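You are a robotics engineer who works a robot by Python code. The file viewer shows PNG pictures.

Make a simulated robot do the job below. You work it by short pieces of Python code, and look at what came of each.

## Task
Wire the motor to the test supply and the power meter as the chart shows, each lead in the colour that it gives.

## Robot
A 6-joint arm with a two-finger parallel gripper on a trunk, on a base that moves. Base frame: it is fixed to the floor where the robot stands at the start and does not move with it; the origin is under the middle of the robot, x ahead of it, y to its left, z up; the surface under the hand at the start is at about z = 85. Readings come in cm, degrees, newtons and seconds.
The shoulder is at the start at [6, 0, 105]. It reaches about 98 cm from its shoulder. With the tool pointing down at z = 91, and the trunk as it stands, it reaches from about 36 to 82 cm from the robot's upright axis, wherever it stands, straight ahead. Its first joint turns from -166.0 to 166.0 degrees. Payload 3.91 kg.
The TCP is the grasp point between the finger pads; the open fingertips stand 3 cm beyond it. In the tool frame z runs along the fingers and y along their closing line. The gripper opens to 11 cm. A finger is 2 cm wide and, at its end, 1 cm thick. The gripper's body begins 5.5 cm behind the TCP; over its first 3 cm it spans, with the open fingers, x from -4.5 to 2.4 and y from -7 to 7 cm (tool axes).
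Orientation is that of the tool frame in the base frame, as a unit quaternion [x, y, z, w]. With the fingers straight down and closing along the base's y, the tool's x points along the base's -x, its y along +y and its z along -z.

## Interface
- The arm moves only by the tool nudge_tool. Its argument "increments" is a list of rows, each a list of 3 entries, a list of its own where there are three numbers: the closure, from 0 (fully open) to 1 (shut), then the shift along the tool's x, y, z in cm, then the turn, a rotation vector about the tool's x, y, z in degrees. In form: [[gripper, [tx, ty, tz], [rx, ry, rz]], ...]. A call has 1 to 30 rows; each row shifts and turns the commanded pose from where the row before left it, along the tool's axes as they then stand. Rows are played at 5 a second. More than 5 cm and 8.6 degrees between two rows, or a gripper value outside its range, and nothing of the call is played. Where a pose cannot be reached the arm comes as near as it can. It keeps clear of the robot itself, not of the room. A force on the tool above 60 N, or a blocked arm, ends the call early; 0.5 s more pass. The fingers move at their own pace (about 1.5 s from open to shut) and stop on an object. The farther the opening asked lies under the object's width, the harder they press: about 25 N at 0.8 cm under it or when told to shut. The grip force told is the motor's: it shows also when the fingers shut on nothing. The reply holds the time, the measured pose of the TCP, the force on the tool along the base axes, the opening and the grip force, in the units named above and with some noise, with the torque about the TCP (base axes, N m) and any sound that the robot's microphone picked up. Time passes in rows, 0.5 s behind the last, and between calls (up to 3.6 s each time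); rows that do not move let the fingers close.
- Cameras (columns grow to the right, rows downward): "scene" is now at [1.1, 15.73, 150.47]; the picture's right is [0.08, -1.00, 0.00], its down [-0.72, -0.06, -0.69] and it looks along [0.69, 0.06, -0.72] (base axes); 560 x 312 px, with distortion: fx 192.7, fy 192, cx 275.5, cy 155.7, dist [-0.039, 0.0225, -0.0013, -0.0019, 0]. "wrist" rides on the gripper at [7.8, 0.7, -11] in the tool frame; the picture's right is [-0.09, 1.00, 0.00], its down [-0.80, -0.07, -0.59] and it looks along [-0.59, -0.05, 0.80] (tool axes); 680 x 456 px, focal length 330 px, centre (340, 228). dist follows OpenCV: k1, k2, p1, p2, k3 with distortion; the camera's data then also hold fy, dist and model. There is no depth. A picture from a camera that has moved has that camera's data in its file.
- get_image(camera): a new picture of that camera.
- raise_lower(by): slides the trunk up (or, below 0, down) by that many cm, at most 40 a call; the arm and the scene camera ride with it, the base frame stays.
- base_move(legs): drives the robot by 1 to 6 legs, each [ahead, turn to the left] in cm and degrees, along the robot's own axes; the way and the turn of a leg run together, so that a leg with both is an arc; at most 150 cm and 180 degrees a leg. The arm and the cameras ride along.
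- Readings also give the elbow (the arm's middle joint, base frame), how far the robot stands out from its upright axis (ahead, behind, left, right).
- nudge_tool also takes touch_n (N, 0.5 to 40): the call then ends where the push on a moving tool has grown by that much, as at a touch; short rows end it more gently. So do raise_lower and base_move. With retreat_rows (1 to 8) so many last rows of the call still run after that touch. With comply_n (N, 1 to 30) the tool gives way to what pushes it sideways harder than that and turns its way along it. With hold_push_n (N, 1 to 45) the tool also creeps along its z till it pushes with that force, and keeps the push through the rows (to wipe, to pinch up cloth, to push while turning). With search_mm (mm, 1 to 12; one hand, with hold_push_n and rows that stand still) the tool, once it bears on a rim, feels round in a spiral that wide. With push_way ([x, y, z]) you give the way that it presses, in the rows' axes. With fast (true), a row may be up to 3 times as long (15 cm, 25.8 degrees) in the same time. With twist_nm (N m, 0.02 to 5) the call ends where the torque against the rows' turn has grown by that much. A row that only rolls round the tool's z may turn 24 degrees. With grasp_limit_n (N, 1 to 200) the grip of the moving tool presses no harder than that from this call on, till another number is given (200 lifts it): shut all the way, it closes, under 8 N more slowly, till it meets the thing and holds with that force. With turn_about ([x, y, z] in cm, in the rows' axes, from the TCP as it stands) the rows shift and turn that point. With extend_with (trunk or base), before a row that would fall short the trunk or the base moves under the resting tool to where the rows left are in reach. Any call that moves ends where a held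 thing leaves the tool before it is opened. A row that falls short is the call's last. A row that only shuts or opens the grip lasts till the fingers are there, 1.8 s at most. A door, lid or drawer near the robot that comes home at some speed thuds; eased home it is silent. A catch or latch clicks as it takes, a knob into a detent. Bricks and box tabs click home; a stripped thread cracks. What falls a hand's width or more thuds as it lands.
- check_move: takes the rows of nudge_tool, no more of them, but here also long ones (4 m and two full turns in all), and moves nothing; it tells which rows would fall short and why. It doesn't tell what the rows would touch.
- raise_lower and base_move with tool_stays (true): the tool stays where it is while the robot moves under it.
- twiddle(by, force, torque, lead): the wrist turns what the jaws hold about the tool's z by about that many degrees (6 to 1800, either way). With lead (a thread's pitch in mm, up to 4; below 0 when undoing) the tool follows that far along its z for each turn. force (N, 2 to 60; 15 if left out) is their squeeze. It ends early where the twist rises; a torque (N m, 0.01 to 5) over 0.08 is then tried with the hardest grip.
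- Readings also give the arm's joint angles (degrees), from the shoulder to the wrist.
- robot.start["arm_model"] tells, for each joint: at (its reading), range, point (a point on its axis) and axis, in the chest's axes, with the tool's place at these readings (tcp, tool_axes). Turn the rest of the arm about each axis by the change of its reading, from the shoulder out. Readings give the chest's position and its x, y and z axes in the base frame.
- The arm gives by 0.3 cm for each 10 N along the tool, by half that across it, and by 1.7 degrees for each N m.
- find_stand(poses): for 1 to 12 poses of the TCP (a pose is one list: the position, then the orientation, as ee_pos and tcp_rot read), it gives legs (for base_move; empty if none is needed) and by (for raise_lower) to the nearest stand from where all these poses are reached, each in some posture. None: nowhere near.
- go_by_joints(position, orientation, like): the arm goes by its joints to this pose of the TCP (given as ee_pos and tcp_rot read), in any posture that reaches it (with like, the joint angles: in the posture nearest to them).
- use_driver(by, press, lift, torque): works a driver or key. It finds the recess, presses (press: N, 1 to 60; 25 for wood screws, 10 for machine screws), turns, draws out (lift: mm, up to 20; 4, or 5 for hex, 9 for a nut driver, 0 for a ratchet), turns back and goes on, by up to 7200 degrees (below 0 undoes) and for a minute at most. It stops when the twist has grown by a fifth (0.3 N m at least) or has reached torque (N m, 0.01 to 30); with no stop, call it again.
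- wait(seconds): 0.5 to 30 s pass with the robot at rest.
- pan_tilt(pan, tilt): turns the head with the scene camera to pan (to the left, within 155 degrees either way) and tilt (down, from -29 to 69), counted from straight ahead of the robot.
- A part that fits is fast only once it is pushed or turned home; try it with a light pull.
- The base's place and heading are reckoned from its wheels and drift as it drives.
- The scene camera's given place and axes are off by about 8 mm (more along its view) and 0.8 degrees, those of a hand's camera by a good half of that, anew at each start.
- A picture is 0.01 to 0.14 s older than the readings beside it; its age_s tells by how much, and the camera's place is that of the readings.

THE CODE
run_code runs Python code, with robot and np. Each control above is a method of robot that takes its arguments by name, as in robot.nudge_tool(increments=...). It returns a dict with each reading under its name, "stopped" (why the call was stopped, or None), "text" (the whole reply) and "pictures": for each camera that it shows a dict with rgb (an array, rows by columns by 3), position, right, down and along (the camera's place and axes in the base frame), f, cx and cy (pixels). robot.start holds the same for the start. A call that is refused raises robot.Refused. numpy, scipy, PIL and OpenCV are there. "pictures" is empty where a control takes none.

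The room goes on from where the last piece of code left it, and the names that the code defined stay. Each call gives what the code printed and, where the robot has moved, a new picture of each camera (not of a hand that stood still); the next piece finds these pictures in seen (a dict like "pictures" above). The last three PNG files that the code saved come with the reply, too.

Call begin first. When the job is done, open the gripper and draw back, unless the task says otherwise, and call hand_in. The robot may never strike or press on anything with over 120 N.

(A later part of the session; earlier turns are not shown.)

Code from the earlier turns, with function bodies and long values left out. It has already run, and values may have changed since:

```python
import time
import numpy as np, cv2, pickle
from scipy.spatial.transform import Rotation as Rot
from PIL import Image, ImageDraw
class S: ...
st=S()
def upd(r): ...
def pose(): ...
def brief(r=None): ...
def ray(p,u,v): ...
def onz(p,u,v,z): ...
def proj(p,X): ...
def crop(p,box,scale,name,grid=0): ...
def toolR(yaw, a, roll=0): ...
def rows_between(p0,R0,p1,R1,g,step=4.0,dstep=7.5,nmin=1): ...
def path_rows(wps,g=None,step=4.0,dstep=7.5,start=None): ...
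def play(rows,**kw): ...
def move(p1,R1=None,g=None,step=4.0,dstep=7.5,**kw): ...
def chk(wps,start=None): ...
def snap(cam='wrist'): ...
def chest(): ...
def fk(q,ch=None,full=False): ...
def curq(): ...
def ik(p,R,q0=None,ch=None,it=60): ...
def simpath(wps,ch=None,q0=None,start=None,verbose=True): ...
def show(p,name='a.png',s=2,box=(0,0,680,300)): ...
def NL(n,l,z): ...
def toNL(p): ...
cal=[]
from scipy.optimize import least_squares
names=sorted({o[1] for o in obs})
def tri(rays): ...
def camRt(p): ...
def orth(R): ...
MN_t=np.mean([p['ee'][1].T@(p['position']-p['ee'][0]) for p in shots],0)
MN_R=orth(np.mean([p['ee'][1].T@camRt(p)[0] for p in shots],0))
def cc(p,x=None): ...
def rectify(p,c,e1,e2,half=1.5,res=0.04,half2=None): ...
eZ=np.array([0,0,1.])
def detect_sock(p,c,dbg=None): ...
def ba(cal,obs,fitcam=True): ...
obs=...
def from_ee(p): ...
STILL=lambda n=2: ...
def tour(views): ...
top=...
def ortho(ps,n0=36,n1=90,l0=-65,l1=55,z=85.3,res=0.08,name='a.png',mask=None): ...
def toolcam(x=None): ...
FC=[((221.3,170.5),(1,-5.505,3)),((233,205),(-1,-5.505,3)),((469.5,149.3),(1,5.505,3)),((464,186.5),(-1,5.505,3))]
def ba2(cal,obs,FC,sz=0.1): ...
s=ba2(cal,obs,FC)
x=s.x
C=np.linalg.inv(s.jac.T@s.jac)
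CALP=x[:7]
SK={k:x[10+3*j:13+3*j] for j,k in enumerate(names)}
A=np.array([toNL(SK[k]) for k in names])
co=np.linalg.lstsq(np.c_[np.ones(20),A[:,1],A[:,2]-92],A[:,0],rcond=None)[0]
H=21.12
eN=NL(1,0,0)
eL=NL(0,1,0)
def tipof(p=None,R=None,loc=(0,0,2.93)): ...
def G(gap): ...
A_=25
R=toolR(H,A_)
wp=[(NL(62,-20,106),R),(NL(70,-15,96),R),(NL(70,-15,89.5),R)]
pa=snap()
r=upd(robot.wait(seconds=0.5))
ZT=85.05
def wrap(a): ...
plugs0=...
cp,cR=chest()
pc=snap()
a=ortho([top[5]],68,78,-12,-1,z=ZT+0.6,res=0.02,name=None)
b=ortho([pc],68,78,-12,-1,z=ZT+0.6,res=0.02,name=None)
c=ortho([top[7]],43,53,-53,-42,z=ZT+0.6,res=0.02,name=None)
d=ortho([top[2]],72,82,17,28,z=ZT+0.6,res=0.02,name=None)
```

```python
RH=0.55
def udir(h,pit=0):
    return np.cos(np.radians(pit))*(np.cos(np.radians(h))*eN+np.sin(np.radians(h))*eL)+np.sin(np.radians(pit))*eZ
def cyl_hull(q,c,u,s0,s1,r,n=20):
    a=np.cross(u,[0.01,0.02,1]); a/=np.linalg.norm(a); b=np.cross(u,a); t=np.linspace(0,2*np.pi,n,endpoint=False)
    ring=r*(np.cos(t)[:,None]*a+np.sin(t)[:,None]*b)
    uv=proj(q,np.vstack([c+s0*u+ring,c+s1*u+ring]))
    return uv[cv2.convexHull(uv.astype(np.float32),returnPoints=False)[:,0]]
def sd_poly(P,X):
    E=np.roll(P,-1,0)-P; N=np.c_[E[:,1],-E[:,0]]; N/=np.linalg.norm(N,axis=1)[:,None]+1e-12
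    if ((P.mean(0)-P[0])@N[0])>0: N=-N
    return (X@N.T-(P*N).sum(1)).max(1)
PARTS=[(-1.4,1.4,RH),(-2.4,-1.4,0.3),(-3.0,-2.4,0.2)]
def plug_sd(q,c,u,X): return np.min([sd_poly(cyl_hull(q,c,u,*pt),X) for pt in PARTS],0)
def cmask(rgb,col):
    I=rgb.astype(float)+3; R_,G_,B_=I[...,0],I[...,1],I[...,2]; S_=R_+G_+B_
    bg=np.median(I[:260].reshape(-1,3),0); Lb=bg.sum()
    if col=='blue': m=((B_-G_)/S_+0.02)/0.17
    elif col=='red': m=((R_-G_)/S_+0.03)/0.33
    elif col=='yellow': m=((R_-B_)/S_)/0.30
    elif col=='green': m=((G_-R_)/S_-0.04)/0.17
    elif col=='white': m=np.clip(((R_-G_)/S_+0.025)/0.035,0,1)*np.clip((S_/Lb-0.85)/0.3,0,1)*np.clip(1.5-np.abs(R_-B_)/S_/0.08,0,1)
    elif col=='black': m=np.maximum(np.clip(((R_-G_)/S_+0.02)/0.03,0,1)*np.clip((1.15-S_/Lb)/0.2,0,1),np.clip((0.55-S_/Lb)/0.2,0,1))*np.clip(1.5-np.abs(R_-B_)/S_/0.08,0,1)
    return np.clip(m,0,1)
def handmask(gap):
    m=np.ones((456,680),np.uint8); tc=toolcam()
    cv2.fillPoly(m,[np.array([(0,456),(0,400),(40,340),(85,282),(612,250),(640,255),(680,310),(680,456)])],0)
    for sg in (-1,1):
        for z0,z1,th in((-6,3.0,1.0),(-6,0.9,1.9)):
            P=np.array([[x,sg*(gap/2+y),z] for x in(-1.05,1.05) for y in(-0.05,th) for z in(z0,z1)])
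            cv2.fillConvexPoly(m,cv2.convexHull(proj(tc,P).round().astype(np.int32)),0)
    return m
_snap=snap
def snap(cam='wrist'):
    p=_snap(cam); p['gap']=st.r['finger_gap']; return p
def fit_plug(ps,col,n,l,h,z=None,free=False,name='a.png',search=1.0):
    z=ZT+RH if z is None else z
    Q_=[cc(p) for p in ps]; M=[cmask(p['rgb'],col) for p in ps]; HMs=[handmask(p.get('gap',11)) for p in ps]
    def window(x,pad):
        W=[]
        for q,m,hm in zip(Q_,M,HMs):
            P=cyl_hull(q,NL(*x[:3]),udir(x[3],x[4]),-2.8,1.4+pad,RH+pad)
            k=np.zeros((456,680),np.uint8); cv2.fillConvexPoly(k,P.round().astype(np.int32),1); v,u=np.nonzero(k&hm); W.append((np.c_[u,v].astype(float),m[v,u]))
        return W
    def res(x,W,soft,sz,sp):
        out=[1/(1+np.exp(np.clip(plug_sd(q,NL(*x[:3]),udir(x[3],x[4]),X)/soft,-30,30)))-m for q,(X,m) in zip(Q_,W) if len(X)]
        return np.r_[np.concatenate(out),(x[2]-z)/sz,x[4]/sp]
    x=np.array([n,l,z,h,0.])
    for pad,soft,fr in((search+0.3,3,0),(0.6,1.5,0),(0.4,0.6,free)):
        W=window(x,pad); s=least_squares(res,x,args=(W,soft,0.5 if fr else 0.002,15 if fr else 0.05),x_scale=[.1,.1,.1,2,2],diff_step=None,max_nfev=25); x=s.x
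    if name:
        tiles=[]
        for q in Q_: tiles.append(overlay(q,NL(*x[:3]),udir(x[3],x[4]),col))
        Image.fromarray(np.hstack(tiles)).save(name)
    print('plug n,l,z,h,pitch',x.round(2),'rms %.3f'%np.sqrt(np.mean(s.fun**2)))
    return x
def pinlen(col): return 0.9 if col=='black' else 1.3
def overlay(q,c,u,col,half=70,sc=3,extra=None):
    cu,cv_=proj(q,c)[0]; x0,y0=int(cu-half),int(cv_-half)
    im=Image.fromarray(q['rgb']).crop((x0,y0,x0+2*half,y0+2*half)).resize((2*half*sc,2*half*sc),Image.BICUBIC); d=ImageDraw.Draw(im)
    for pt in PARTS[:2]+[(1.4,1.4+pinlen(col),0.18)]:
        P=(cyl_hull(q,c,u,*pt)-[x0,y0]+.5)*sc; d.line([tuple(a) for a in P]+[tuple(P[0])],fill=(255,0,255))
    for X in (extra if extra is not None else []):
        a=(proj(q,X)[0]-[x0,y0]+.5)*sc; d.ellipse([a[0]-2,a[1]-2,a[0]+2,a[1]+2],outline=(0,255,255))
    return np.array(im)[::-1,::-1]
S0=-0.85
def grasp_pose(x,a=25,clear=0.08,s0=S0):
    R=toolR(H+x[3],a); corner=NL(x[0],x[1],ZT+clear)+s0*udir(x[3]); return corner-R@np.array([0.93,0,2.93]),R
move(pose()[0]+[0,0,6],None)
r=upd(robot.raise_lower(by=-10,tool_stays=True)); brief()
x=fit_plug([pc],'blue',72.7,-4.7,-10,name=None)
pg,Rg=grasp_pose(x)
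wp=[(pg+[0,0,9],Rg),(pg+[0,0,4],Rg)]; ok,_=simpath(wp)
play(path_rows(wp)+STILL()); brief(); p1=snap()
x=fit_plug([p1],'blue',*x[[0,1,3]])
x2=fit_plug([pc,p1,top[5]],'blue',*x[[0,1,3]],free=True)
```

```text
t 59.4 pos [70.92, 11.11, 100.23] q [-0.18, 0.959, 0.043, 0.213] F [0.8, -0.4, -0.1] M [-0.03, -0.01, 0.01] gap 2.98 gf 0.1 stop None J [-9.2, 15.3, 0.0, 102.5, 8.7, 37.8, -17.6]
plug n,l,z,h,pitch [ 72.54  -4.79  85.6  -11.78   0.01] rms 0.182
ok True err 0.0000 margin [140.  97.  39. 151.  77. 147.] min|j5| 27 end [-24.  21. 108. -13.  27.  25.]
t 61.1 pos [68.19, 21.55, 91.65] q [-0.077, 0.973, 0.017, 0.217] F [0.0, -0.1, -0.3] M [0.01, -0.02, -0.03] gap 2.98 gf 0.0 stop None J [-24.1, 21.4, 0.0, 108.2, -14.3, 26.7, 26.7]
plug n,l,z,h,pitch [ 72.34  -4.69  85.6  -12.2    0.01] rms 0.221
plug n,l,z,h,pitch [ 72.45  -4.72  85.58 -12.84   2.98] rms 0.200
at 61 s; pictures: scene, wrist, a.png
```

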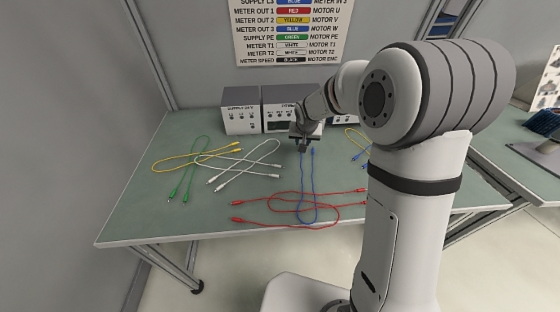

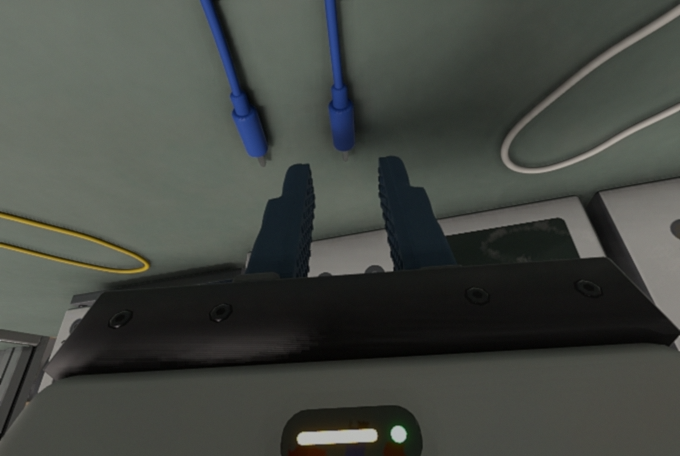

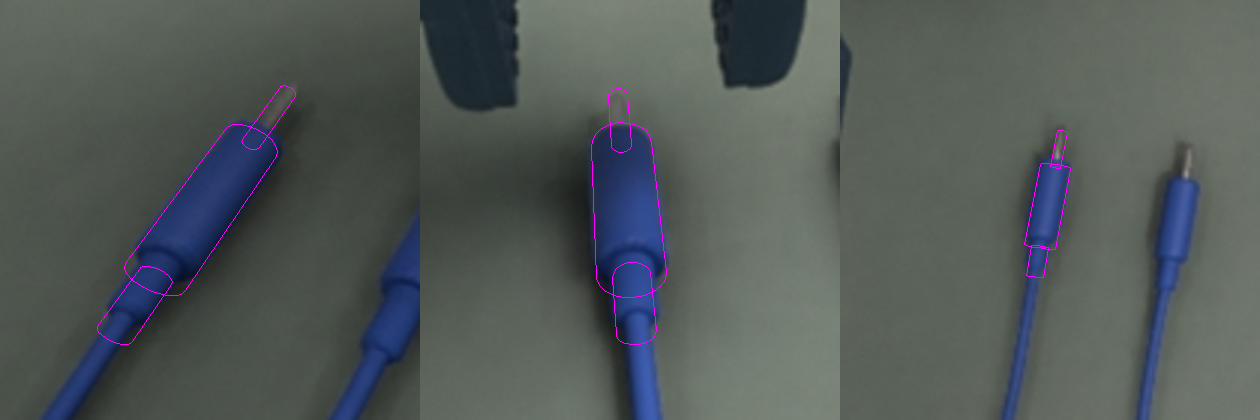

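```python
def cmask(rgb,col):
    I=rgb.astype(float)+3; R_,G_,B_=I[...,0],I[...,1],I[...,2]; S_=R_+G_+B_
    bg=np.median(I[:200].reshape(-1,3),0); Lb=bg.sum()
    if col=='blue': m=((B_-G_)/S_+0.0)/0.22
    elif col=='red': m=((R_-G_)/S_+0.0)/0.36
    elif col=='yellow': m=((R_-B_)/S_-0.03)/0.33
    elif col=='green': m=((G_-R_)/S_-0.05)/0.2
    elif col=='white': m=np.clip(((R_-G_)/S_+0.025)/0.035,0,1)*np.clip((S_/Lb-0.85)/0.3,0,1)*np.clip(1.5-np.abs(R_-B_)/S_/0.08,0,1)
    elif col=='black': m=np.maximum(np.clip(((R_-G_)/S_+0.02)/0.03,0,1)*np.clip((1.15-S_/Lb)/0.2,0,1),np.clip((0.55-S_/Lb)/0.2,0,1))*np.clip(1.5-np.abs(R_-B_)/S_/0.08,0,1)
    return np.clip(m,0,1)
ps=[pc,p1,top[5],pa]
Q_=[cc(p) for p in ps]; W=[]
for q,p in zip(Q_,ps):
    P=cyl_hull(q,NL(*x2[:3]),udir(x2[3]),-3,1.8,1.0); k=np.zeros((456,680),np.uint8); cv2.fillConvexPoly(k,P.round().astype(np.int32),1); v,u=np.nonzero(k&handmask(p.get('gap',11))); W.append((np.c_[u,v].astype(float),cmask(p['rgb'],'blue')[v,u]))
def res(y):
    parts=[(-y[5],y[5],y[6]),(-y[5]-y[7],-y[5],y[8]),(-4,-2,y[9])]; out=[]
    for i,(q,(X,m)) in enumerate(zip(Q_,W)):
        if len(X)==0: continue
        c=NL(*y[:3])+y[10+3*i:13+3*i]
        sd=np.min([sd_poly(cyl_hull(q,c,udir(y[3],y[4]),*pt),X) for pt in parts],0); out.append(1/(1+np.exp(np.clip(sd/0.6,-30,30)))-m)
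    return np.r_[np.concatenate(out),y[10:]/0.1]
s=least_squares(res,np.r_[x2,1.35,.55,1,.3,.2,np.zeros(12)],max_nfev=30); print(s.x)
Image.fromarray(np.hstack([np.array(crop(p1,(305,70,385,170),7,'a.png',10)),np.array(crop(pc,(405,25,485,125),7,'a.png',10))])).save('a.png')
```

```text
[ 72.703  -4.729  85.478 -12.083   1.211   1.305   0.589   0.98    0.37    0.209   0.001  -0.006   0.033  -0.018  -0.043  -0.079  -0.009   0.025
   0.015   0.025   0.023   0.031]
at 61 s; pictures: a.png
```

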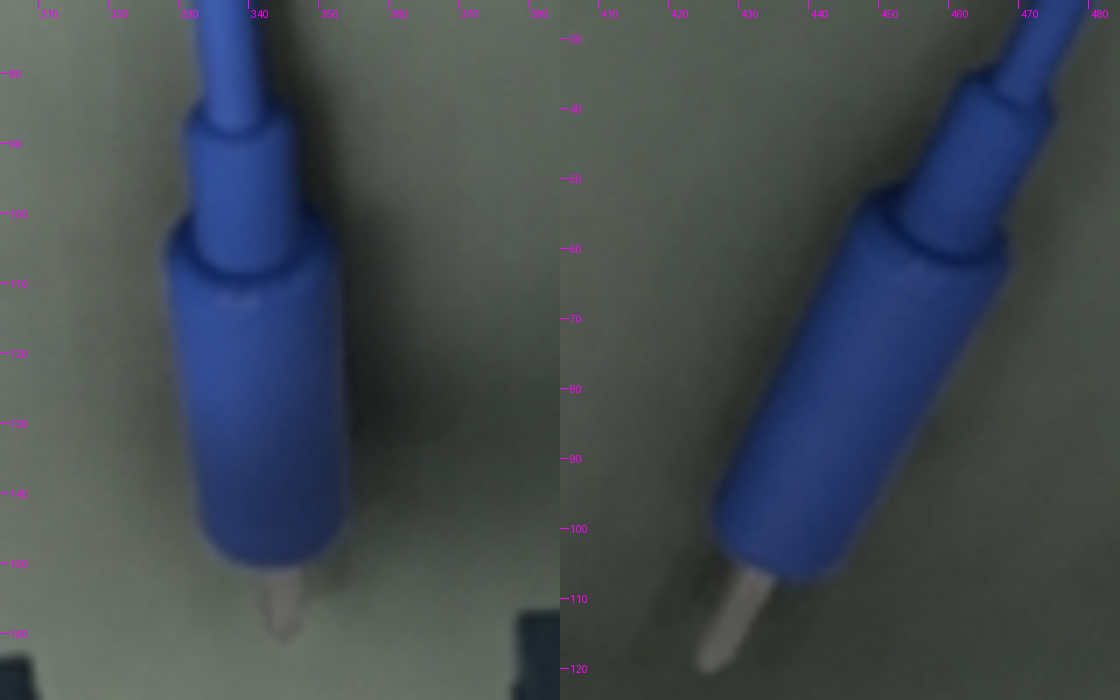

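```python
PARTS=[(-1.31,1.31,0.585),(-2.29,-1.31,0.365),(-3.0,-2.29,0.21)]; RH=0.52
def pinlen(col): return 0.88 if col=='black' else 1.28
def settle(p,R,tol=0.06,n=3):
    for i in range(n):
        p0,R0=pose()
        if np.linalg.norm(p0-p)<tol and np.degrees(Rot.from_matrix(R0.T@R).magnitude())<0.3: break
        play(path_rows([(p,R)])+STILL(1))
def grip(gap,**kw):
    return play([[G(gap),[0,0,0],[0,0,0]]]*2,**kw)
def descend(x,a=25,s0=S0):
    pg,Rg=grasp_pose(x,a,0.0,s0)
    play(path_rows([(pg+[0,0,1.3],Rg)],step=2)+STILL(1)); settle(pg+[0,0,1.3],Rg,0.1,2)
    r=upd(robot.nudge_tool(increments=path_rows([(pg+[0,0,0.35],Rg)],step=0.35)+path_rows([(pg-[0,0,0.3],Rg)],step=0.1,start=(pg+[0,0,0.35],Rg)),touch_n=2.5))
    p,R=pose(); print('touch' if r['stopped'] else 'NO touch','corner z %.2f'%tipof(loc=(0.93,0,2.93))[2],'err tool',(R.T@(p-pg)).round(2),'F',r['contact_force'])
    return r
x=fit_plug([p1],'blue',*x[[0,1,3]],name=None)
descend(x)
move(pose()[0]+[0,0,0.06],None)
p2=snap(); x=fit_plug([p2],'blue',*x[[0,1,3]],name=None)
r=grip(0); print(r['text']); p3=snap()
Image.fromarray(np.hstack([overlay(cc(p),NL(*x[:3]),udir(x[3]),'blue',sc=4) for p in (p2,p3)])).save('a.png')
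```

```text
plug n,l,z,h,pitch [ 72.45  -4.71  85.57 -12.3    0.  ] rms 0.155
touch corner z 85.15 err tool [-0.07 -0.08 -0.08] F [-0.6, 0.0, 1.3]
plug n,l,z,h,pitch [ 72.32  -4.69  85.57 -12.32   0.01] rms 0.203
t: 67.0
ee_pos: [68.2, 21.49, 88.09]
tcp_rot: [-0.073, 0.973, 0.016, 0.217]
contact_force: [0.2, -0.8, 0.8]
mean force: [-0.2, -0.25, 0.74]
moment: [0.04, 0.0, -0.03]
finger_gap: 1.09
gripper_force: 24.8
joint angles: [-24.2, 24.6, 0.0, 109.8, -17.6, 22.4, 30.7]
elbow: [32.86, 8.12, 129.76]
joints allow a turn about the tool's z of: [140.0, -200.0]
trunk travel left (down, up): [-37.6, 23.4]
robot x, y, heading: [8.61, 0.29, 0.1]
stands out: [61.7, 26.0, 27.0, 26.3]
chest position: [8.85, 0.05, 95.08]
chest axes: [[1.0, 0.0005, -0.0001], [-0.0005, 1.0, -0.0001], [0.0001, 0.0001, 1.0]]
head pan, tilt: [15.1, 45.1]
at 67 s; pictures: scene, wrist, a.png
```

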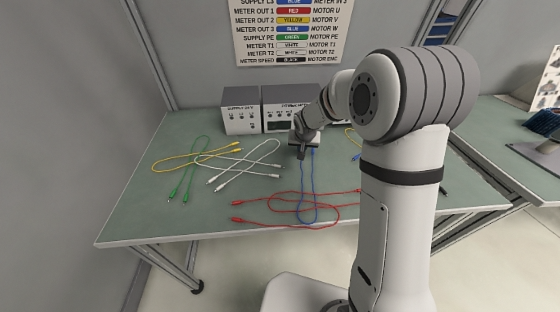

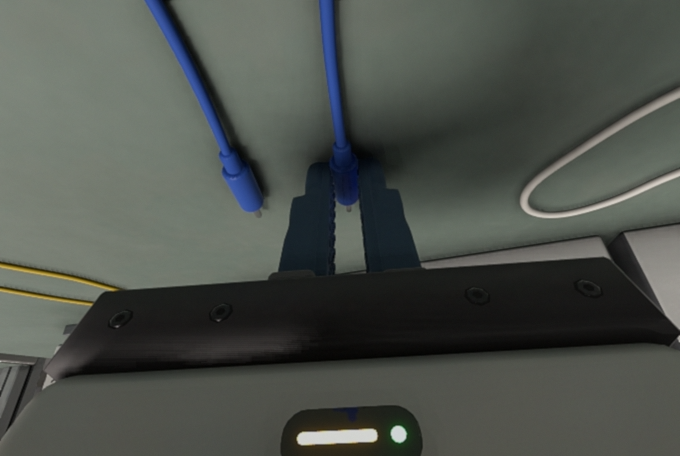

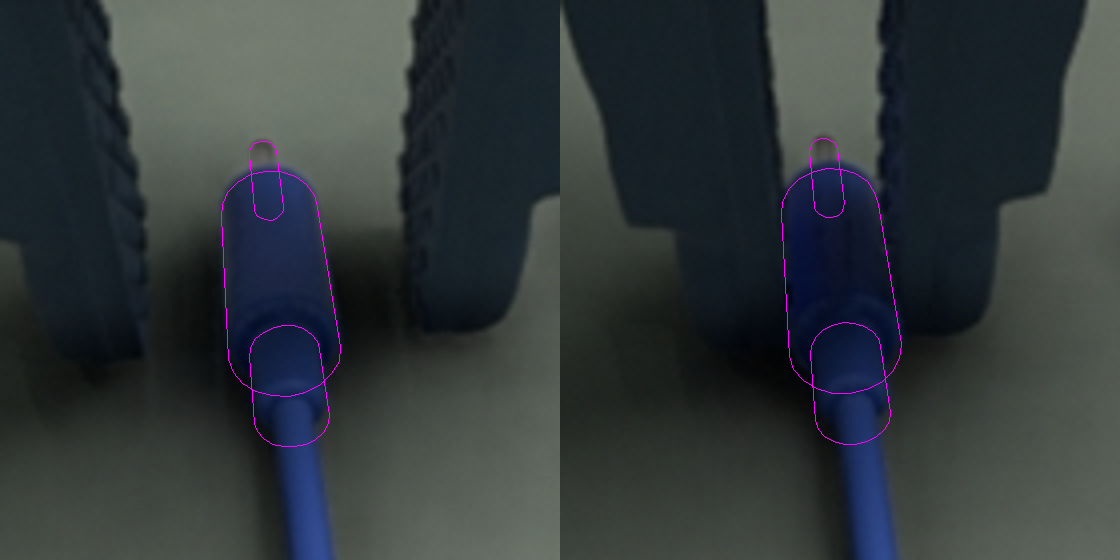

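```python
def precise_pose(p):
    R,t=camRt(p); Rt=orth(R)@MN_R.T; return t-Rt@MN_t,Rt
def set_inhand(p,x,col):
    e,R=precise_pose(p); c=R.T@(NL(*x[:3])-e); u=R.T@udir(x[3],x[4]); c[1]=0; u[1]=0; u/=np.linalg.norm(u)
    st.c,st.u,st.col=c,u,col; print('in hand c',c,'lean',np.degrees(np.arctan2(u[2],-u[0])).round(1))
def hand_lean(): return np.degrees(np.arctan2(st.u[2],-st.u[0]))
def tip_t(): return st.c+st.u*(1.31+pinlen(st.col))
def ins_pose(k,d,off=(0,0)):
    R=toolR(H,hand_lean()); return SK[k]-d*eN+off[0]*eL+off[1]*eZ-R@tip_t(),R
def inhand_view(p,k=None,sc=5,half=60):
    q=cc(p); e,R=precise_pose(p); ex=[e+R@tip_t()]
    if k: ex+=[SK[k]+0.83*(np.cos(t)*eL+np.sin(t)*eZ) for t in np.arange(0,6.28,0.5236)]+[SK[k]]
    return overlay(q,e+R@st.c,R@st.u,st.col,half,sc,ex)
set_inhand(p3,x+[0.1,0,0,0,0],'blue')
pi,Ri=ins_pose('IN3',1.5)
wp=[(pose()[0]+[0,0,5],None),(pi-3*eN,Ri),(pi,Ri)]; ok,_=simpath(wp)
play(path_rows(wp[:2],step=2)+STILL()); brief(); p4=snap()
play(path_rows(wp[2:],step=1.5)+STILL()); settle(pi,Ri); brief(); p5=snap()
Image.fromarray(np.hstack([inhand_view(p,'IN3') for p in (p4,p5)])).save('a.png')
```

```text
in hand c [0.138 0.    2.756] lean 25.1
ok True err 0.0000 margin [138.  89.  37. 146.  76. 141.] min|j5| 22 end [-25.  29.  86.  -3.  39.   6.]
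t 69.0 pos [72.39, 26.87, 97.41] q [-0.18, 0.959, 0.038, 0.215] F [0.1, 0.0, 0.1] M [-0.02, -0.01, -0.03] gap 1.08 gf 24.8 stop None J [-25.7, 24.9, 0.0, 92.8, -3.5, 37.3, 6.7]
t 72.0 pos [75.06, 28.11, 96.93] q [-0.18, 0.959, 0.038, 0.214] F [-0.4, -0.7, -0.3] M [-0.01, 0.01, -0.02] gap 1.08 gf 24.4 stop None J [-25.5, 29.2, 0.0, 86.5, -3.3, 39.3, 6.4]
at 72 s; pictures: scene, wrist, a.png
```

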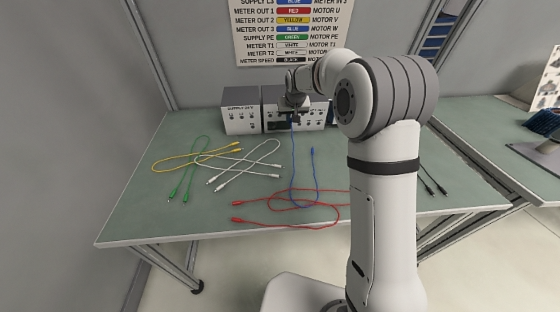

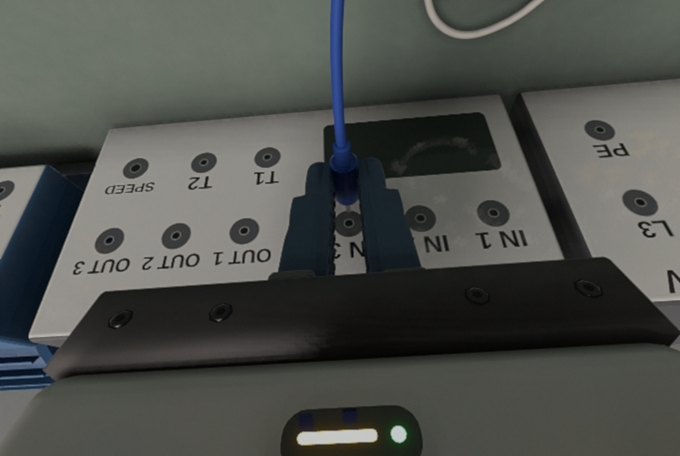

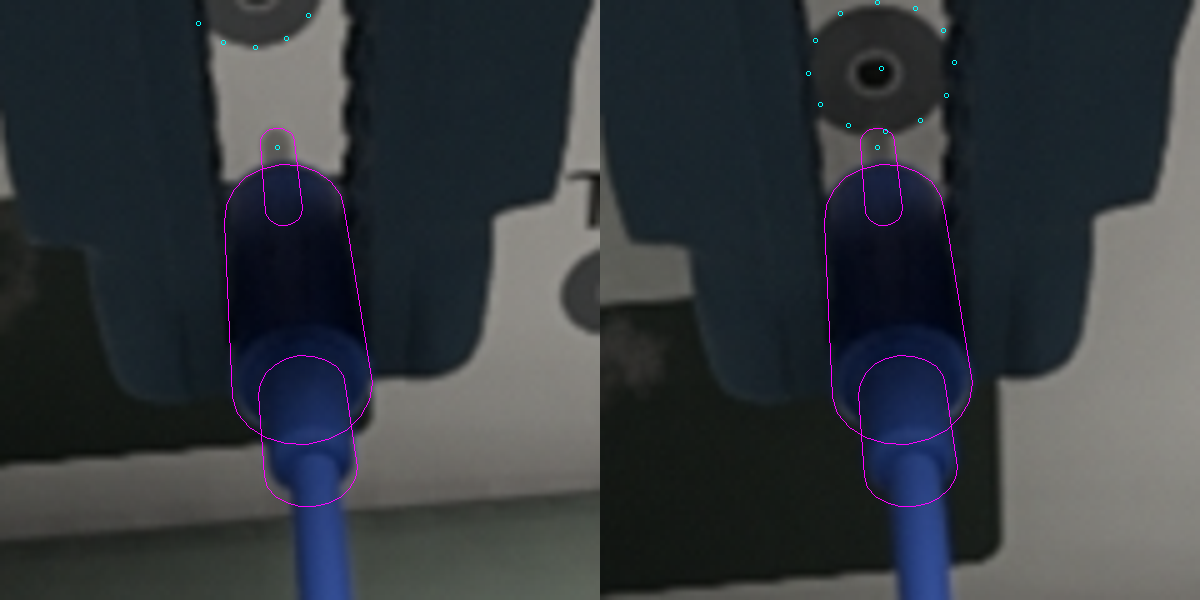

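```python
def localize(p,verbose=True):
    q=cc(p); hm=handmask(p['gap']); ob=[]
    for k in names:
        if k in st.used: continue
        uv=proj(q,SK[k])[0]
        if (SK[k]-q['position'])@q['along']<3 or not(12<uv[0]<668 and 12<uv[1]<270) or not hm[int(uv[1]),int(uv[0])]: continue
        d=detect_sock(q,SK[k])
        if d and d[2]<0.03 and abs(d[1]-0.834)<0.04: ob.append((k,d[0]))
    def res(y):
        return np.r_[np.concatenate([proj(cc(p,CALP+np.r_[y,0]),SK[k])[0]-uv for k,uv in ob]+[np.zeros(0)])/0.1,y[:3]/0.08,y[3:]/np.radians(0.1)]
    s=least_squares(res,np.zeros(6),loss='soft_l1',f_scale=2)
    q2=cc(p,CALP+np.r_[s.x,0]); R2,t2=camRt(q2); Rc,tc_=camRt(toolcam()); Rt=R2@Rc.T; e=t2-Rt@tc_
    if verbose: print('sockets',[k for k,_ in ob],'rms px %.2f'%(np.sqrt(np.mean(s.fun[:-6]**2))*0.1 if ob else -1),end=' ')
    return e,Rt,q2
st.used=set()
def tip_rel(p,k,verbose=True):
    e,R,q=localize(p,verbose); d=toNL(e+R@tip_t()-SK[k]); u=toNL(R@st.u)
    if verbose: print('tip-socket n,l,z',d.round(2),'yaw %.1f pitch %.1f'%(np.degrees(u[1]),np.degrees(u[2])))
    return d
def rel(dn,dl=0,dz=0,step=1.0,still=1,**kw):
    R=pose()[1]; v=dn*eN+dl*eL+dz*eZ; n=max(1,int(np.ceil(np.linalg.norm(v)/step-1e-6)))
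    return play([[st.g,[float(a) for a in R.T@v/n],[0,0,0]]]*n+STILL(still),**kw)
def fnl(r=None):
    r=r or st.r; return toNL(np.array(r.get('mean force',r['contact_force']),float)).round(1)
d=tip_rel(p5,'IN3')
rel(-0.4-d[0],-d[1],-d[2],step=0.5,still=2); p6=snap(); d=tip_rel(p6,'IN3')
rel(0,-d[1],-d[2],still=2); p6=snap(); d=tip_rel(p6,'IN3')
log=[p6]
for i in range(10):
    r=rel(0.2,still=3); p=snap(); d=tip_rel(p,'IN3',False); print(d.round(2),fnl(),r['moment'],r['finger_gap'],[l for l in r['text'].split('\n') if 'sound' in l or 'click' in l]); log.append(p)
    if fnl()[0]<-8: break
Image.fromarray(np.hstack([inhand_view(p,'IN3') for p in (log[0],log[-1])])).save('a.png')
```

```text
sockets ['IN1', 'L3', 'OUT1', 'OUT2', 'OUT3', 'SPE', 'SPEED', 'mT1', 'mT2'] rms px 0.04 tip-socket n,l,z [-1.58  0.06 -0.02] yaw 0.1 pitch 0.0
sockets ['IN1', 'IN2', 'OUT1', 'OUT2', 'OUT3', 'SPE', 'SPEED', 'mT1', 'mT2'] rms px 0.03 tip-socket n,l,z [-0.48 -0.17 -0.16] yaw -0.0 pitch -0.0
sockets ['IN1', 'IN2', 'L3', 'OUT1', 'OUT2', 'OUT3', 'SPE', 'SPEED', 'mT1', 'mT2'] rms px 0.05 tip-socket n,l,z [-0.44  0.05  0.02] yaw 0.0 pitch 0.0
[-0.25  0.01  0.11] [-1.5 -0.5  1.7] [0.02, -0.08, 0.0] 1.08 []
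[-0.17  0.02  0.11] [-2.  -2.   1.2] [-0.07, 0.0, -0.09] 1.08 []
[-0.01  0.02  0.12] [-3.8 -1.6  1.6] [-0.07, 0.04, -0.02] 1.08 []
[0.26 0.02 0.12] [-3.  -1.8  1.5] [-0.06, 0.02, -0.08] 1.08 []
[0.38 0.02 0.12] [-6.4 -2.1  1.8] [-0.08, 0.06, -0.04] 1.08 []
[0.46 0.02 0.12] [-8.8 -1.9  3. ] [-0.08, 0.07, -0.1] 1.08 []
at 79 s; pictures: scene, wrist, a.png
```

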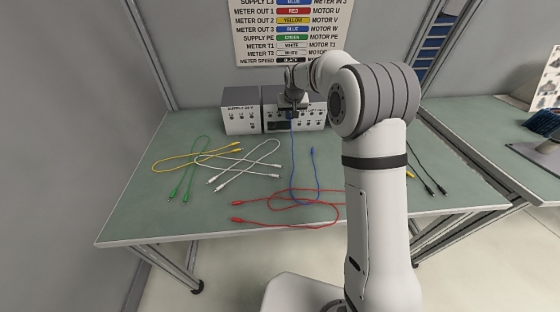

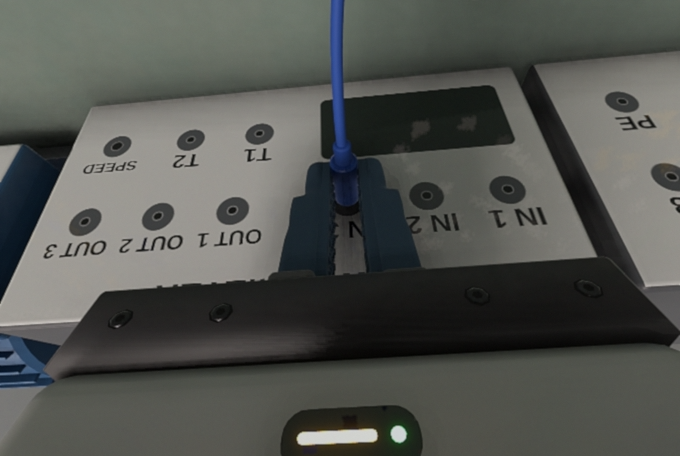

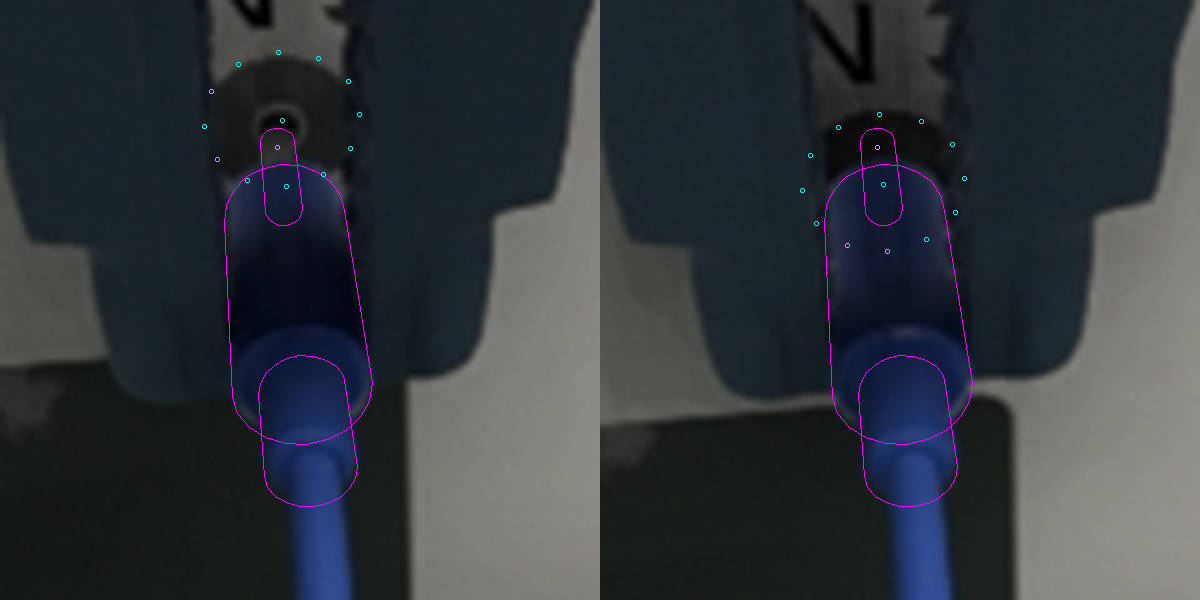

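```python
def sounds(r): return {k:v for k,v in r.items() if k not in robot.start and k not in('mean force','joints allow a turn about the tool\'s z of')}
for i in range(10):
    r=rel(0.2,still=3); p=snap(); d=tip_rel(p,'IN3',False); print(d.round(2),fnl(),r['moment'],r['finger_gap'],sounds(r)); log.append(p)
    if fnl()[0]<-17: break
Image.fromarray(np.hstack([inhand_view(p,'IN3') for p in (log[-3],log[-1])])).save('a.png')
```

```text
[0.5  0.02 0.12] [-10.3  -2.1   3.2] [-0.08, 0.12, -0.07] 1.08 {}
[0.82 0.02 0.12] [-8.  -1.1  2.2] [-0.07, 0.09, -0.02] 1.08 {'heard': 'snap'}
[0.93 0.02 0.12] [-10.5  -1.1   0.8] [-0.11, 0.18, -0.06] 1.08 {}
[0.93 0.02 0.11] [-15.2  -1.6   1.3] [-0.12, 0.23, -0.02] 1.08 {}
[0.93 0.02 0.11] [-21.  -1.   1.] [-0.18, 0.38, -0.03] 1.08 {}
at 84 s; pictures: scene, wrist, a.png
```

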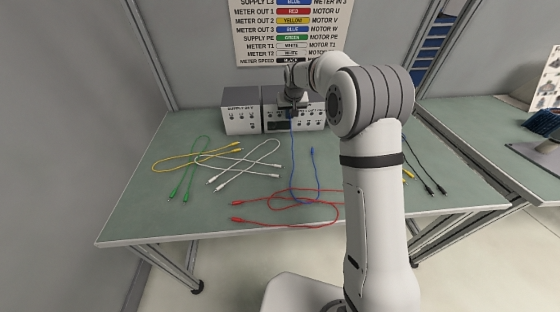

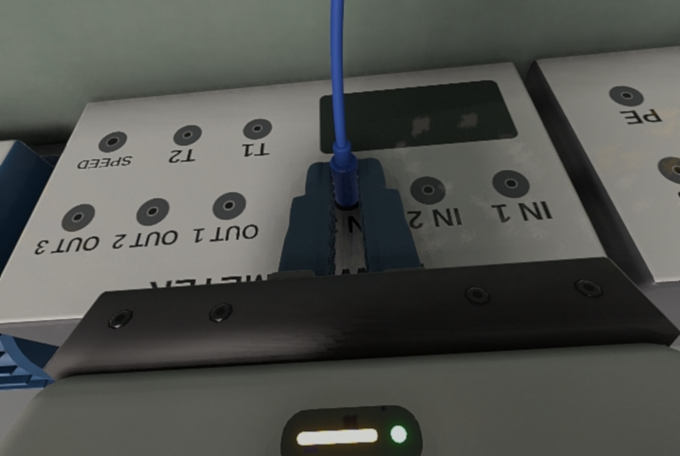

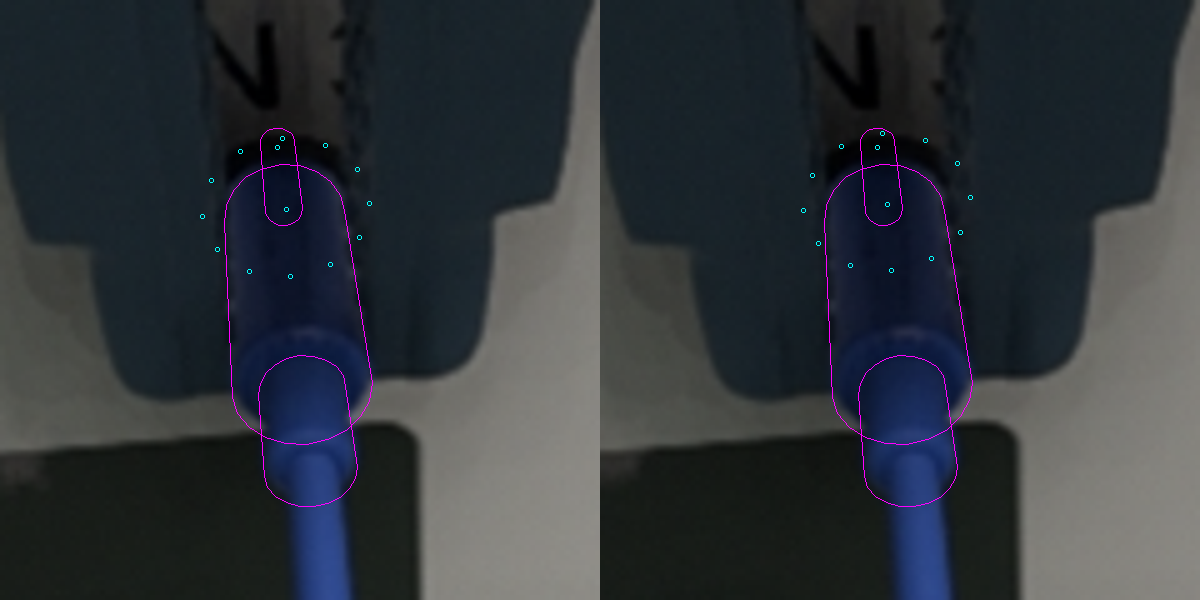

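```python
RH=0.42
for dn in (-0.5,-0.25,-0.12,-0.1):
    r=rel(dn,still=3); d=tip_rel(snap(),'IN3',False); print(d.round(2),fnl(),sounds(r))
    if fnl()[0]>2: break
f=fnl(); r=rel(0.1+f[0]/25,f[1]/50,f[2]/40,still=3); d=tip_rel(snap(),'IN3',False); print(d.round(2),fnl(),sounds(r))
r=grip(2.3); brief(); pA=snap()
p,R=pose(); r=move(p-R[:,2]*4+eZ*1,R,step=1.5); r=move(pose()[0]-4*eN+3*eZ,R); brief(); st.used.add('IN3'); pB=snap()
Image.fromarray(np.hstack([overlay(cc(p),SK['IN3']-1.4*eN,eN,'blue',60,5) for p in (pA,pB)])).save('a.png')
```

```text
[0.93 0.02 0.12] [-8.7 -1.2  0.2] {}
[0.93 0.02 0.12] [-3.1 -0.1  2.4] {}
[0.93 0.02 0.11] [ 2.6 -0.2  1.3] {}
[0.93 0.02 0.11] [-5.6 -1.5  0.5] {}
t 89.1 pos [77.54, 28.85, 97.08] q [-0.178, 0.961, 0.036, 0.21] F [-0.1, 0.8, 0.9] M [0.0, 0.0, -0.01] gap 2.25 gf 0.1 stop None J [-25.3, 33.1, 0.0, 79.8, -3.1, 42.7, 6.1]
t 91.2 pos [72.12, 26.79, 104.72] q [-0.179, 0.96, 0.037, 0.211] F [-0.2, -0.3, -0.3] M [-0.01, -0.01, 0.0] gap 2.25 gf 0.0 stop None J [-25.7, 21.7, 0.0, 85.9, -3.0, 47.8, 6.2]
at 91 s; pictures: scene, wrist, a.png
```

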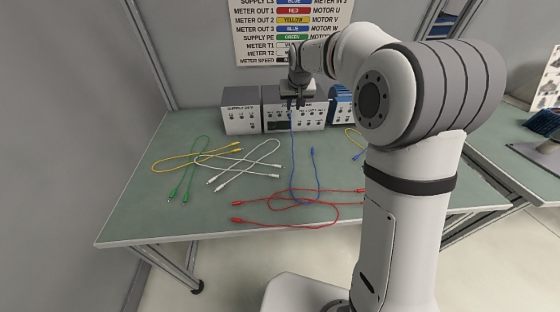

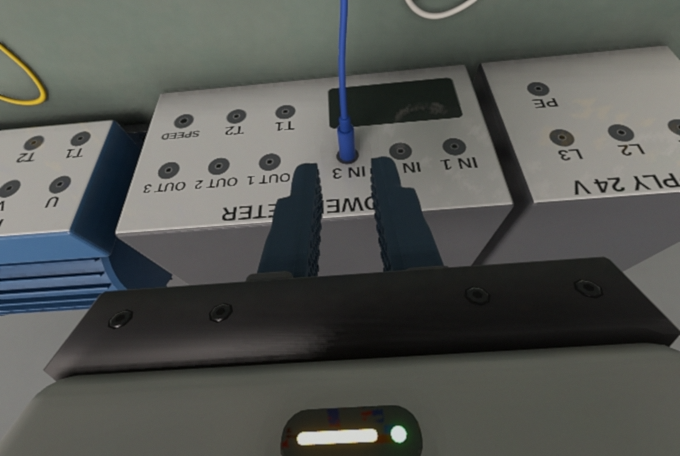

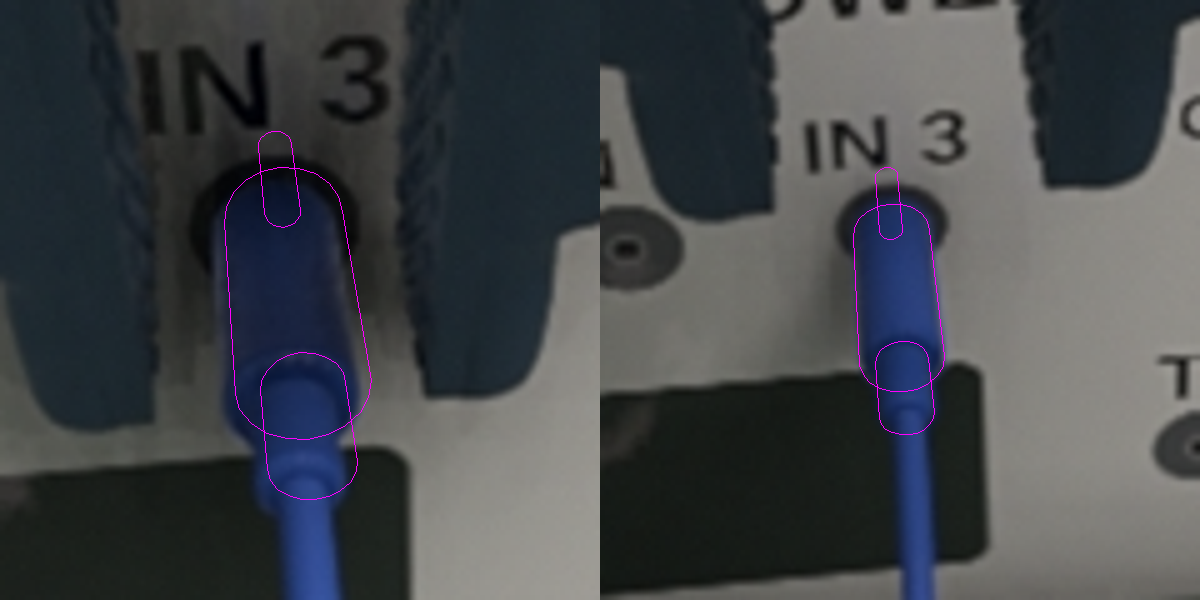

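```python
TP=np.array([[x,y,z] for x in(-4.5,2.4) for y in(-7,-3.5,0,3.5,7) for z in(-5.5,-8.5)]+[[x,y,z] for x in(-5,5) for y in(-7,0,7) for z in(-10,-14)]+[[x,y,z] for x in(5.5,10.3) for y in(-2.5,3.5) for z in(-10,-14)]+[[x,y,-21] for x in(-6,6) for y in(-6,6)])
def clearance(p,R):
    X=toNL(p+TP@R.T)
    def dbox(lo,hi): return np.linalg.norm(np.maximum(0,np.maximum(np.array(lo)-X,X-np.array(hi))),axis=1).min()
    return min(dbox((85.35,-39,80),(110,27.5,99.6)),dbox((90,-50,80),(110,-20,104)),(X[:,2]-ZT).min())
def azim(p):
    cp,_=chest(); return np.degrees(np.arctan2(p[1]-cp[1],p[0]-cp[0]-6))
def yaw_lean(R):
    y=R[:,1]; yaw=np.degrees(np.arctan2(-y[0],y[1])); f=np.array([np.cos(np.radians(yaw)),np.sin(np.radians(yaw)),0])
    return yaw,np.degrees(np.arctan2(R[:,2]@f,-R[2,2]))
def travel(p1,R1,zs=103,via=None,turn=0):
    p0,R0=pose(); y0,a0=yaw_lean(R0); y1,a1=yaw_lean(R1)
    r0=wrap(y0-azim(p0)); 
    if abs(r0)>120 and np.sign(r0)==np.sign(curq()[5]): r0-=360*np.sign(r0)
    y0=azim(p0)+r0; y1=azim(p1)+wrap(y1-azim(p1))+turn
    wp=[]; z0=max(zs,p0[2]); z1=max(zs,p1[2]); a=np.r_[p0[:2],z0]; b=np.r_[p1[:2],z1]
    if z0>p0[2]+0.1: wp.append((a,R0))
    pts=[a]+([] if via is None else [np.array(v) for v in via])+[b]; L=np.r_[0,np.cumsum([np.linalg.norm(pts[i+1]-pts[i])+1e-3 for i in range(len(pts)-1)])]
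    n=max(1,int(abs(y1-y0)/22)+1,int(L[-1]/12)+1)
    for i in range(1,n+1):
        t=i/n; pp=np.array([np.interp(t*L[-1],L,[q[j] for q in pts]) for j in range(3)]); wp.append((pp,toolR(y0+(y1-y0)*t,a0+(a1-a0)*t) if i<n else R1))
    if z1>p1[2]+0.1: wp.append((np.array(p1),R1))
    return wp
def safe(wp,minc=1.0):
    ok,Q=simpath(wp,verbose=False); c=min(clearance(*fk(q)) for q in Q[1:])
    if not ok: simpath(wp)
    if c<minc: print('clearance',c)
    assert ok and c>=minc
    return wp
def go(p1,R1,zs=103,g=None,via=None,turn=0,**kw):
    return play(path_rows(safe(travel(p1,R1,zs,via,turn)),g=g,step=kw.pop('step',4.0))+[[st.g if g is None else g,[0,0,0],[0,0,0]]]*2,**kw)
def hover(col,n,l,h,gap=3.0,a=25,zs=103,turn=0,search=1.5):
    pg,Rg=grasp_pose([n,l,0,h],a); print('clear at grasp %.1f'%clearance(pg,Rg))
    go(pg+[0,0,11]+3*udir(h),Rg,zs,G(gap),turn=turn); p0=snap()
    x=fit_plug([p0],col,n,l,h,name=None,search=search)
    pg,Rg=grasp_pose(x,a); play(path_rows(safe([(pg+[0,0,4],Rg)]))+STILL()); p1=snap()
    x=fit_plug([p0,p1],col,*x[[0,1,3]],name=None); xf=fit_plug([p0,p1],col,*x[[0,1,3]],free=True,name=None)
    Image.fromarray(np.hstack([overlay(cc(p),NL(*x[:3]),udir(x[3]),col,60,3) for p in (p0,p1)])).save('a.png')
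    st.x=x; st.col=col; st.a=a; st.hp=[p0,p1]; return x
def tmap(ps=None,name='m.png',res=0.1,box=(38,88,-60,58)):
    return ortho(ps,*box,z=ZT+0.3,res=res,name=name)
t0=time.time()
x=hover('green',52.8,37.8,180); print(time.time()-t0)
```

```text
clear at grasp 7.1
plug n,l,z,h,pitch [ 52.9   37.65  85.47 181.12  -0.  ] rms 0.160
plug n,l,z,h,pitch [ 52.85  37.61  85.47 180.28   0.01] rms 0.197
plug n,l,z,h,pitch [ 53.01  37.61  85.68 180.43   9.53] rms 0.162
7.43514347076416
at 98 s; pictures: scene, wrist, a.png
```

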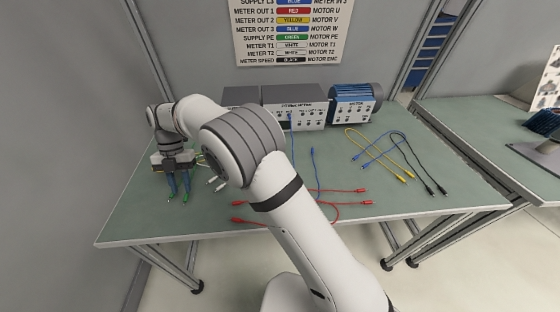

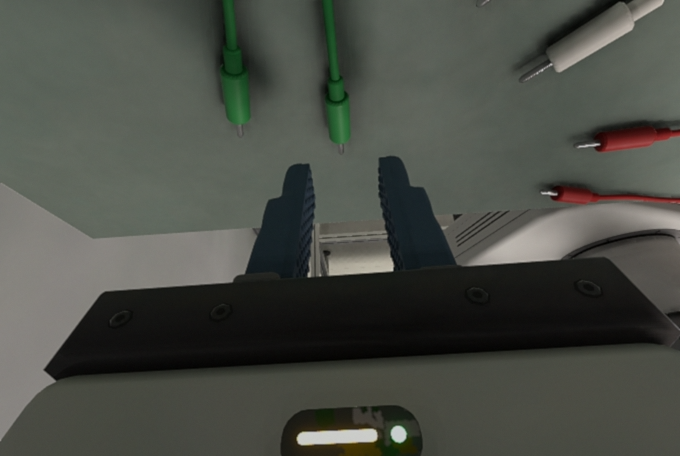

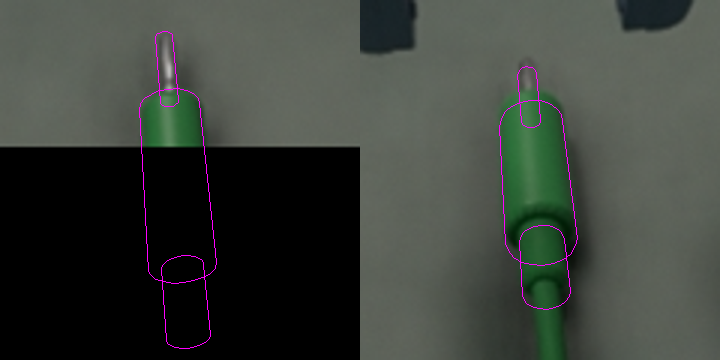

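```python
def maskview(p,x,col):
    q=dict(cc(p)); q['rgb']=np.repeat((cmask(p['rgb'],col)*255).astype(np.uint8)[...,None],3,2)
    return np.vstack([overlay(cc(p),NL(*x[:3]),udir(x[3],x[4]),col,50,4),overlay(q,NL(*x[:3]),udir(x[3],x[4]),col,50,4)])
Image.fromarray(np.hstack([maskview(st.hp[1],st.x,'green'),maskview(p2,np.array([72.32,-4.69,85.57,-12.32,0]),'blue')])).save('a.png')
```

```text
at 98 s; pictures: a.png
```

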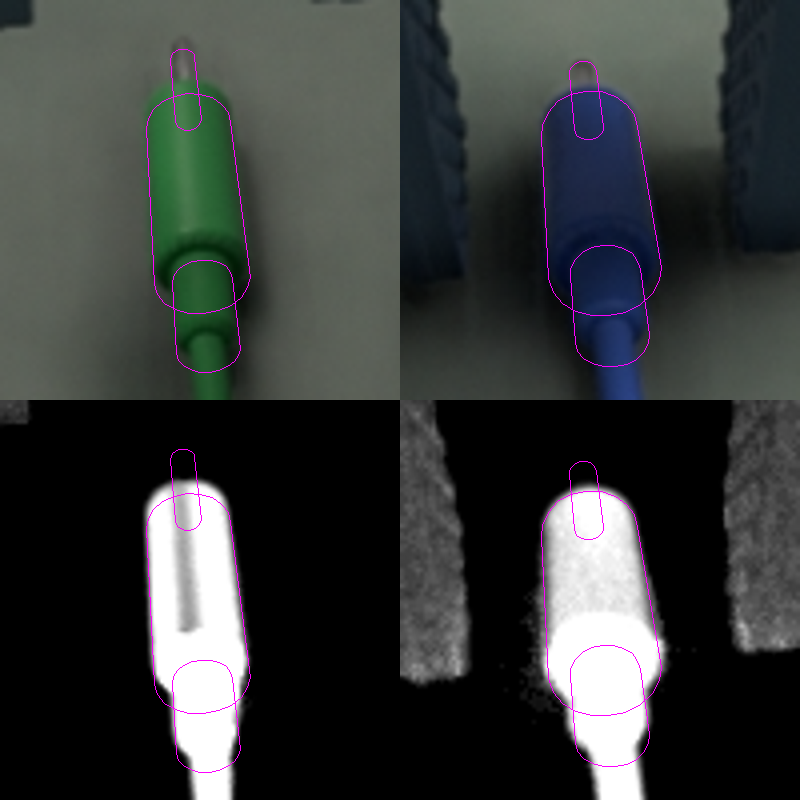

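```python
PARTS=[(-1.31,1.31,0.585),(-2.29,-1.31,0.365),(-5.5,-2.29,0.21)]
def fit_plug(ps,col,n,l,h,z=None,free=False,name=None,search=1.0,pitch=0.,quiet=False):
    z=ZT+RH if z is None else z
    Q_=[cc(p) for p in ps]; M=[cmask(p['rgb'],col) for p in ps]; HMs=[handmask(p.get('gap',11)) for p in ps]
    def window(x,pad):
        W=[]
        for q,m,hm in zip(Q_,M,HMs):
            P=cyl_hull(q,NL(*x[:3]),udir(x[3],x[4]),-2.4,1.3+pad,0.58+pad)
            k=np.zeros((456,680),np.uint8); cv2.fillConvexPoly(k,P.round().astype(np.int32),1); v,u=np.nonzero(k&hm); W.append((np.c_[u,v].astype(float),m[v,u]))
        return W
    def res(x,W,soft,sz,sp):
        out=[1/(1+np.exp(np.clip(plug_sd(q,NL(*x[:3]),udir(x[3],x[4]),X)/soft,-30,30)))-m for q,(X,m) in zip(Q_,W) if len(X)]
        return np.r_[np.concatenate(out),(x[2]-z)/sz,(x[4]-pitch)/sp]
    x=np.array([n,l,z,h,pitch])
    for pad,soft,fr in((search+0.3,2.5,0),(0.6,1.2,free),(0.35,0.6,free)):
        W=window(x,pad); s=least_squares(res,x,args=(W,soft,0.3 if fr else 0.002,10 if fr else 0.05),x_scale=[.1,.1,.1,2,2],max_nfev=25); x=s.x
    if not quiet: print('plug n,l,z,h,pitch',x.round(2),'rms %.3f'%np.sqrt(np.mean(s.fun**2)))
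    return x
print('blue earlier:'); fit_plug([pc,p1,top[5],pa,p2],'blue',72.5,-4.7,-12,free=True); xb=fit_plug([p2],'blue',72.5,-4.7,-12); set_inhand(p3,xb,'blue'); tip_rel(log[-1],'IN3')
x=fit_plug([st.hp[1]],'green',*st.x[[0,1,3]]); fit_plug([st.hp[1],top[1]],'green',*st.x[[0,1,3]],free=True)
def take(x=None,col=None,a=None,s0=S0):
    x=st.x if x is None else x; col=col or st.col; a=a or st.a
    descend(x,a,s0); rel(0,0,0.05,still=1)
    pa_=snap(); x2=fit_plug([pa_],col,*x[[0,1,3]],z=x[2],pitch=x[4],search=0.4)
    r=grip(0); pb_=snap(); print('gap',r['finger_gap'],'gf',r['gripper_force'],fnl())
    set_inhand(pb_,x2,col); st.tk=[pa_,pb_]
    Image.fromarray(np.hstack([overlay(cc(pa_),NL(*x2[:3]),udir(x2[3],x2[4]),col,50,4),inhand_view(pb_,None,4,50)])).save('a.png')
take(x,'green',25)
```

```text
blue earlier:
plug n,l,z,h,pitch [ 72.62  -4.74  85.51 -12.08  -0.35] rms 0.098
plug n,l,z,h,pitch [ 72.53  -4.74  85.47 -12.32  -0.  ] rms 0.099
in hand c [0.068 0.    2.899] lean 25.1
sockets ['IN1', 'IN2', 'OUT1', 'OUT2', 'OUT3', 'SPE', 'SPEED', 'mT1', 'mT2'] rms px 0.06 tip-socket n,l,z [1.05 0.02 0.01] yaw -0.1 pitch -1.4
plug n,l,z,h,pitch [ 52.64  37.61  85.47 180.54   0.  ] rms 0.096
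plug n,l,z,h,pitch [ 52.95  37.6   85.78 180.56  -1.04] rms 0.105
touch corner z 85.02 err tool [-0.05  0.01  0.05] F [-1.0, 0.4, 1.6]
plug n,l,z,h,pitch [ 52.78  37.66  85.47 180.69   0.  ] rms 0.090
gap 1.06 gf 24.4 [-0.3  0.2  0.1]
in hand c [0.229 0.    2.971] lean 25.3
at 104 s; pictures: scene, wrist, a.png
```

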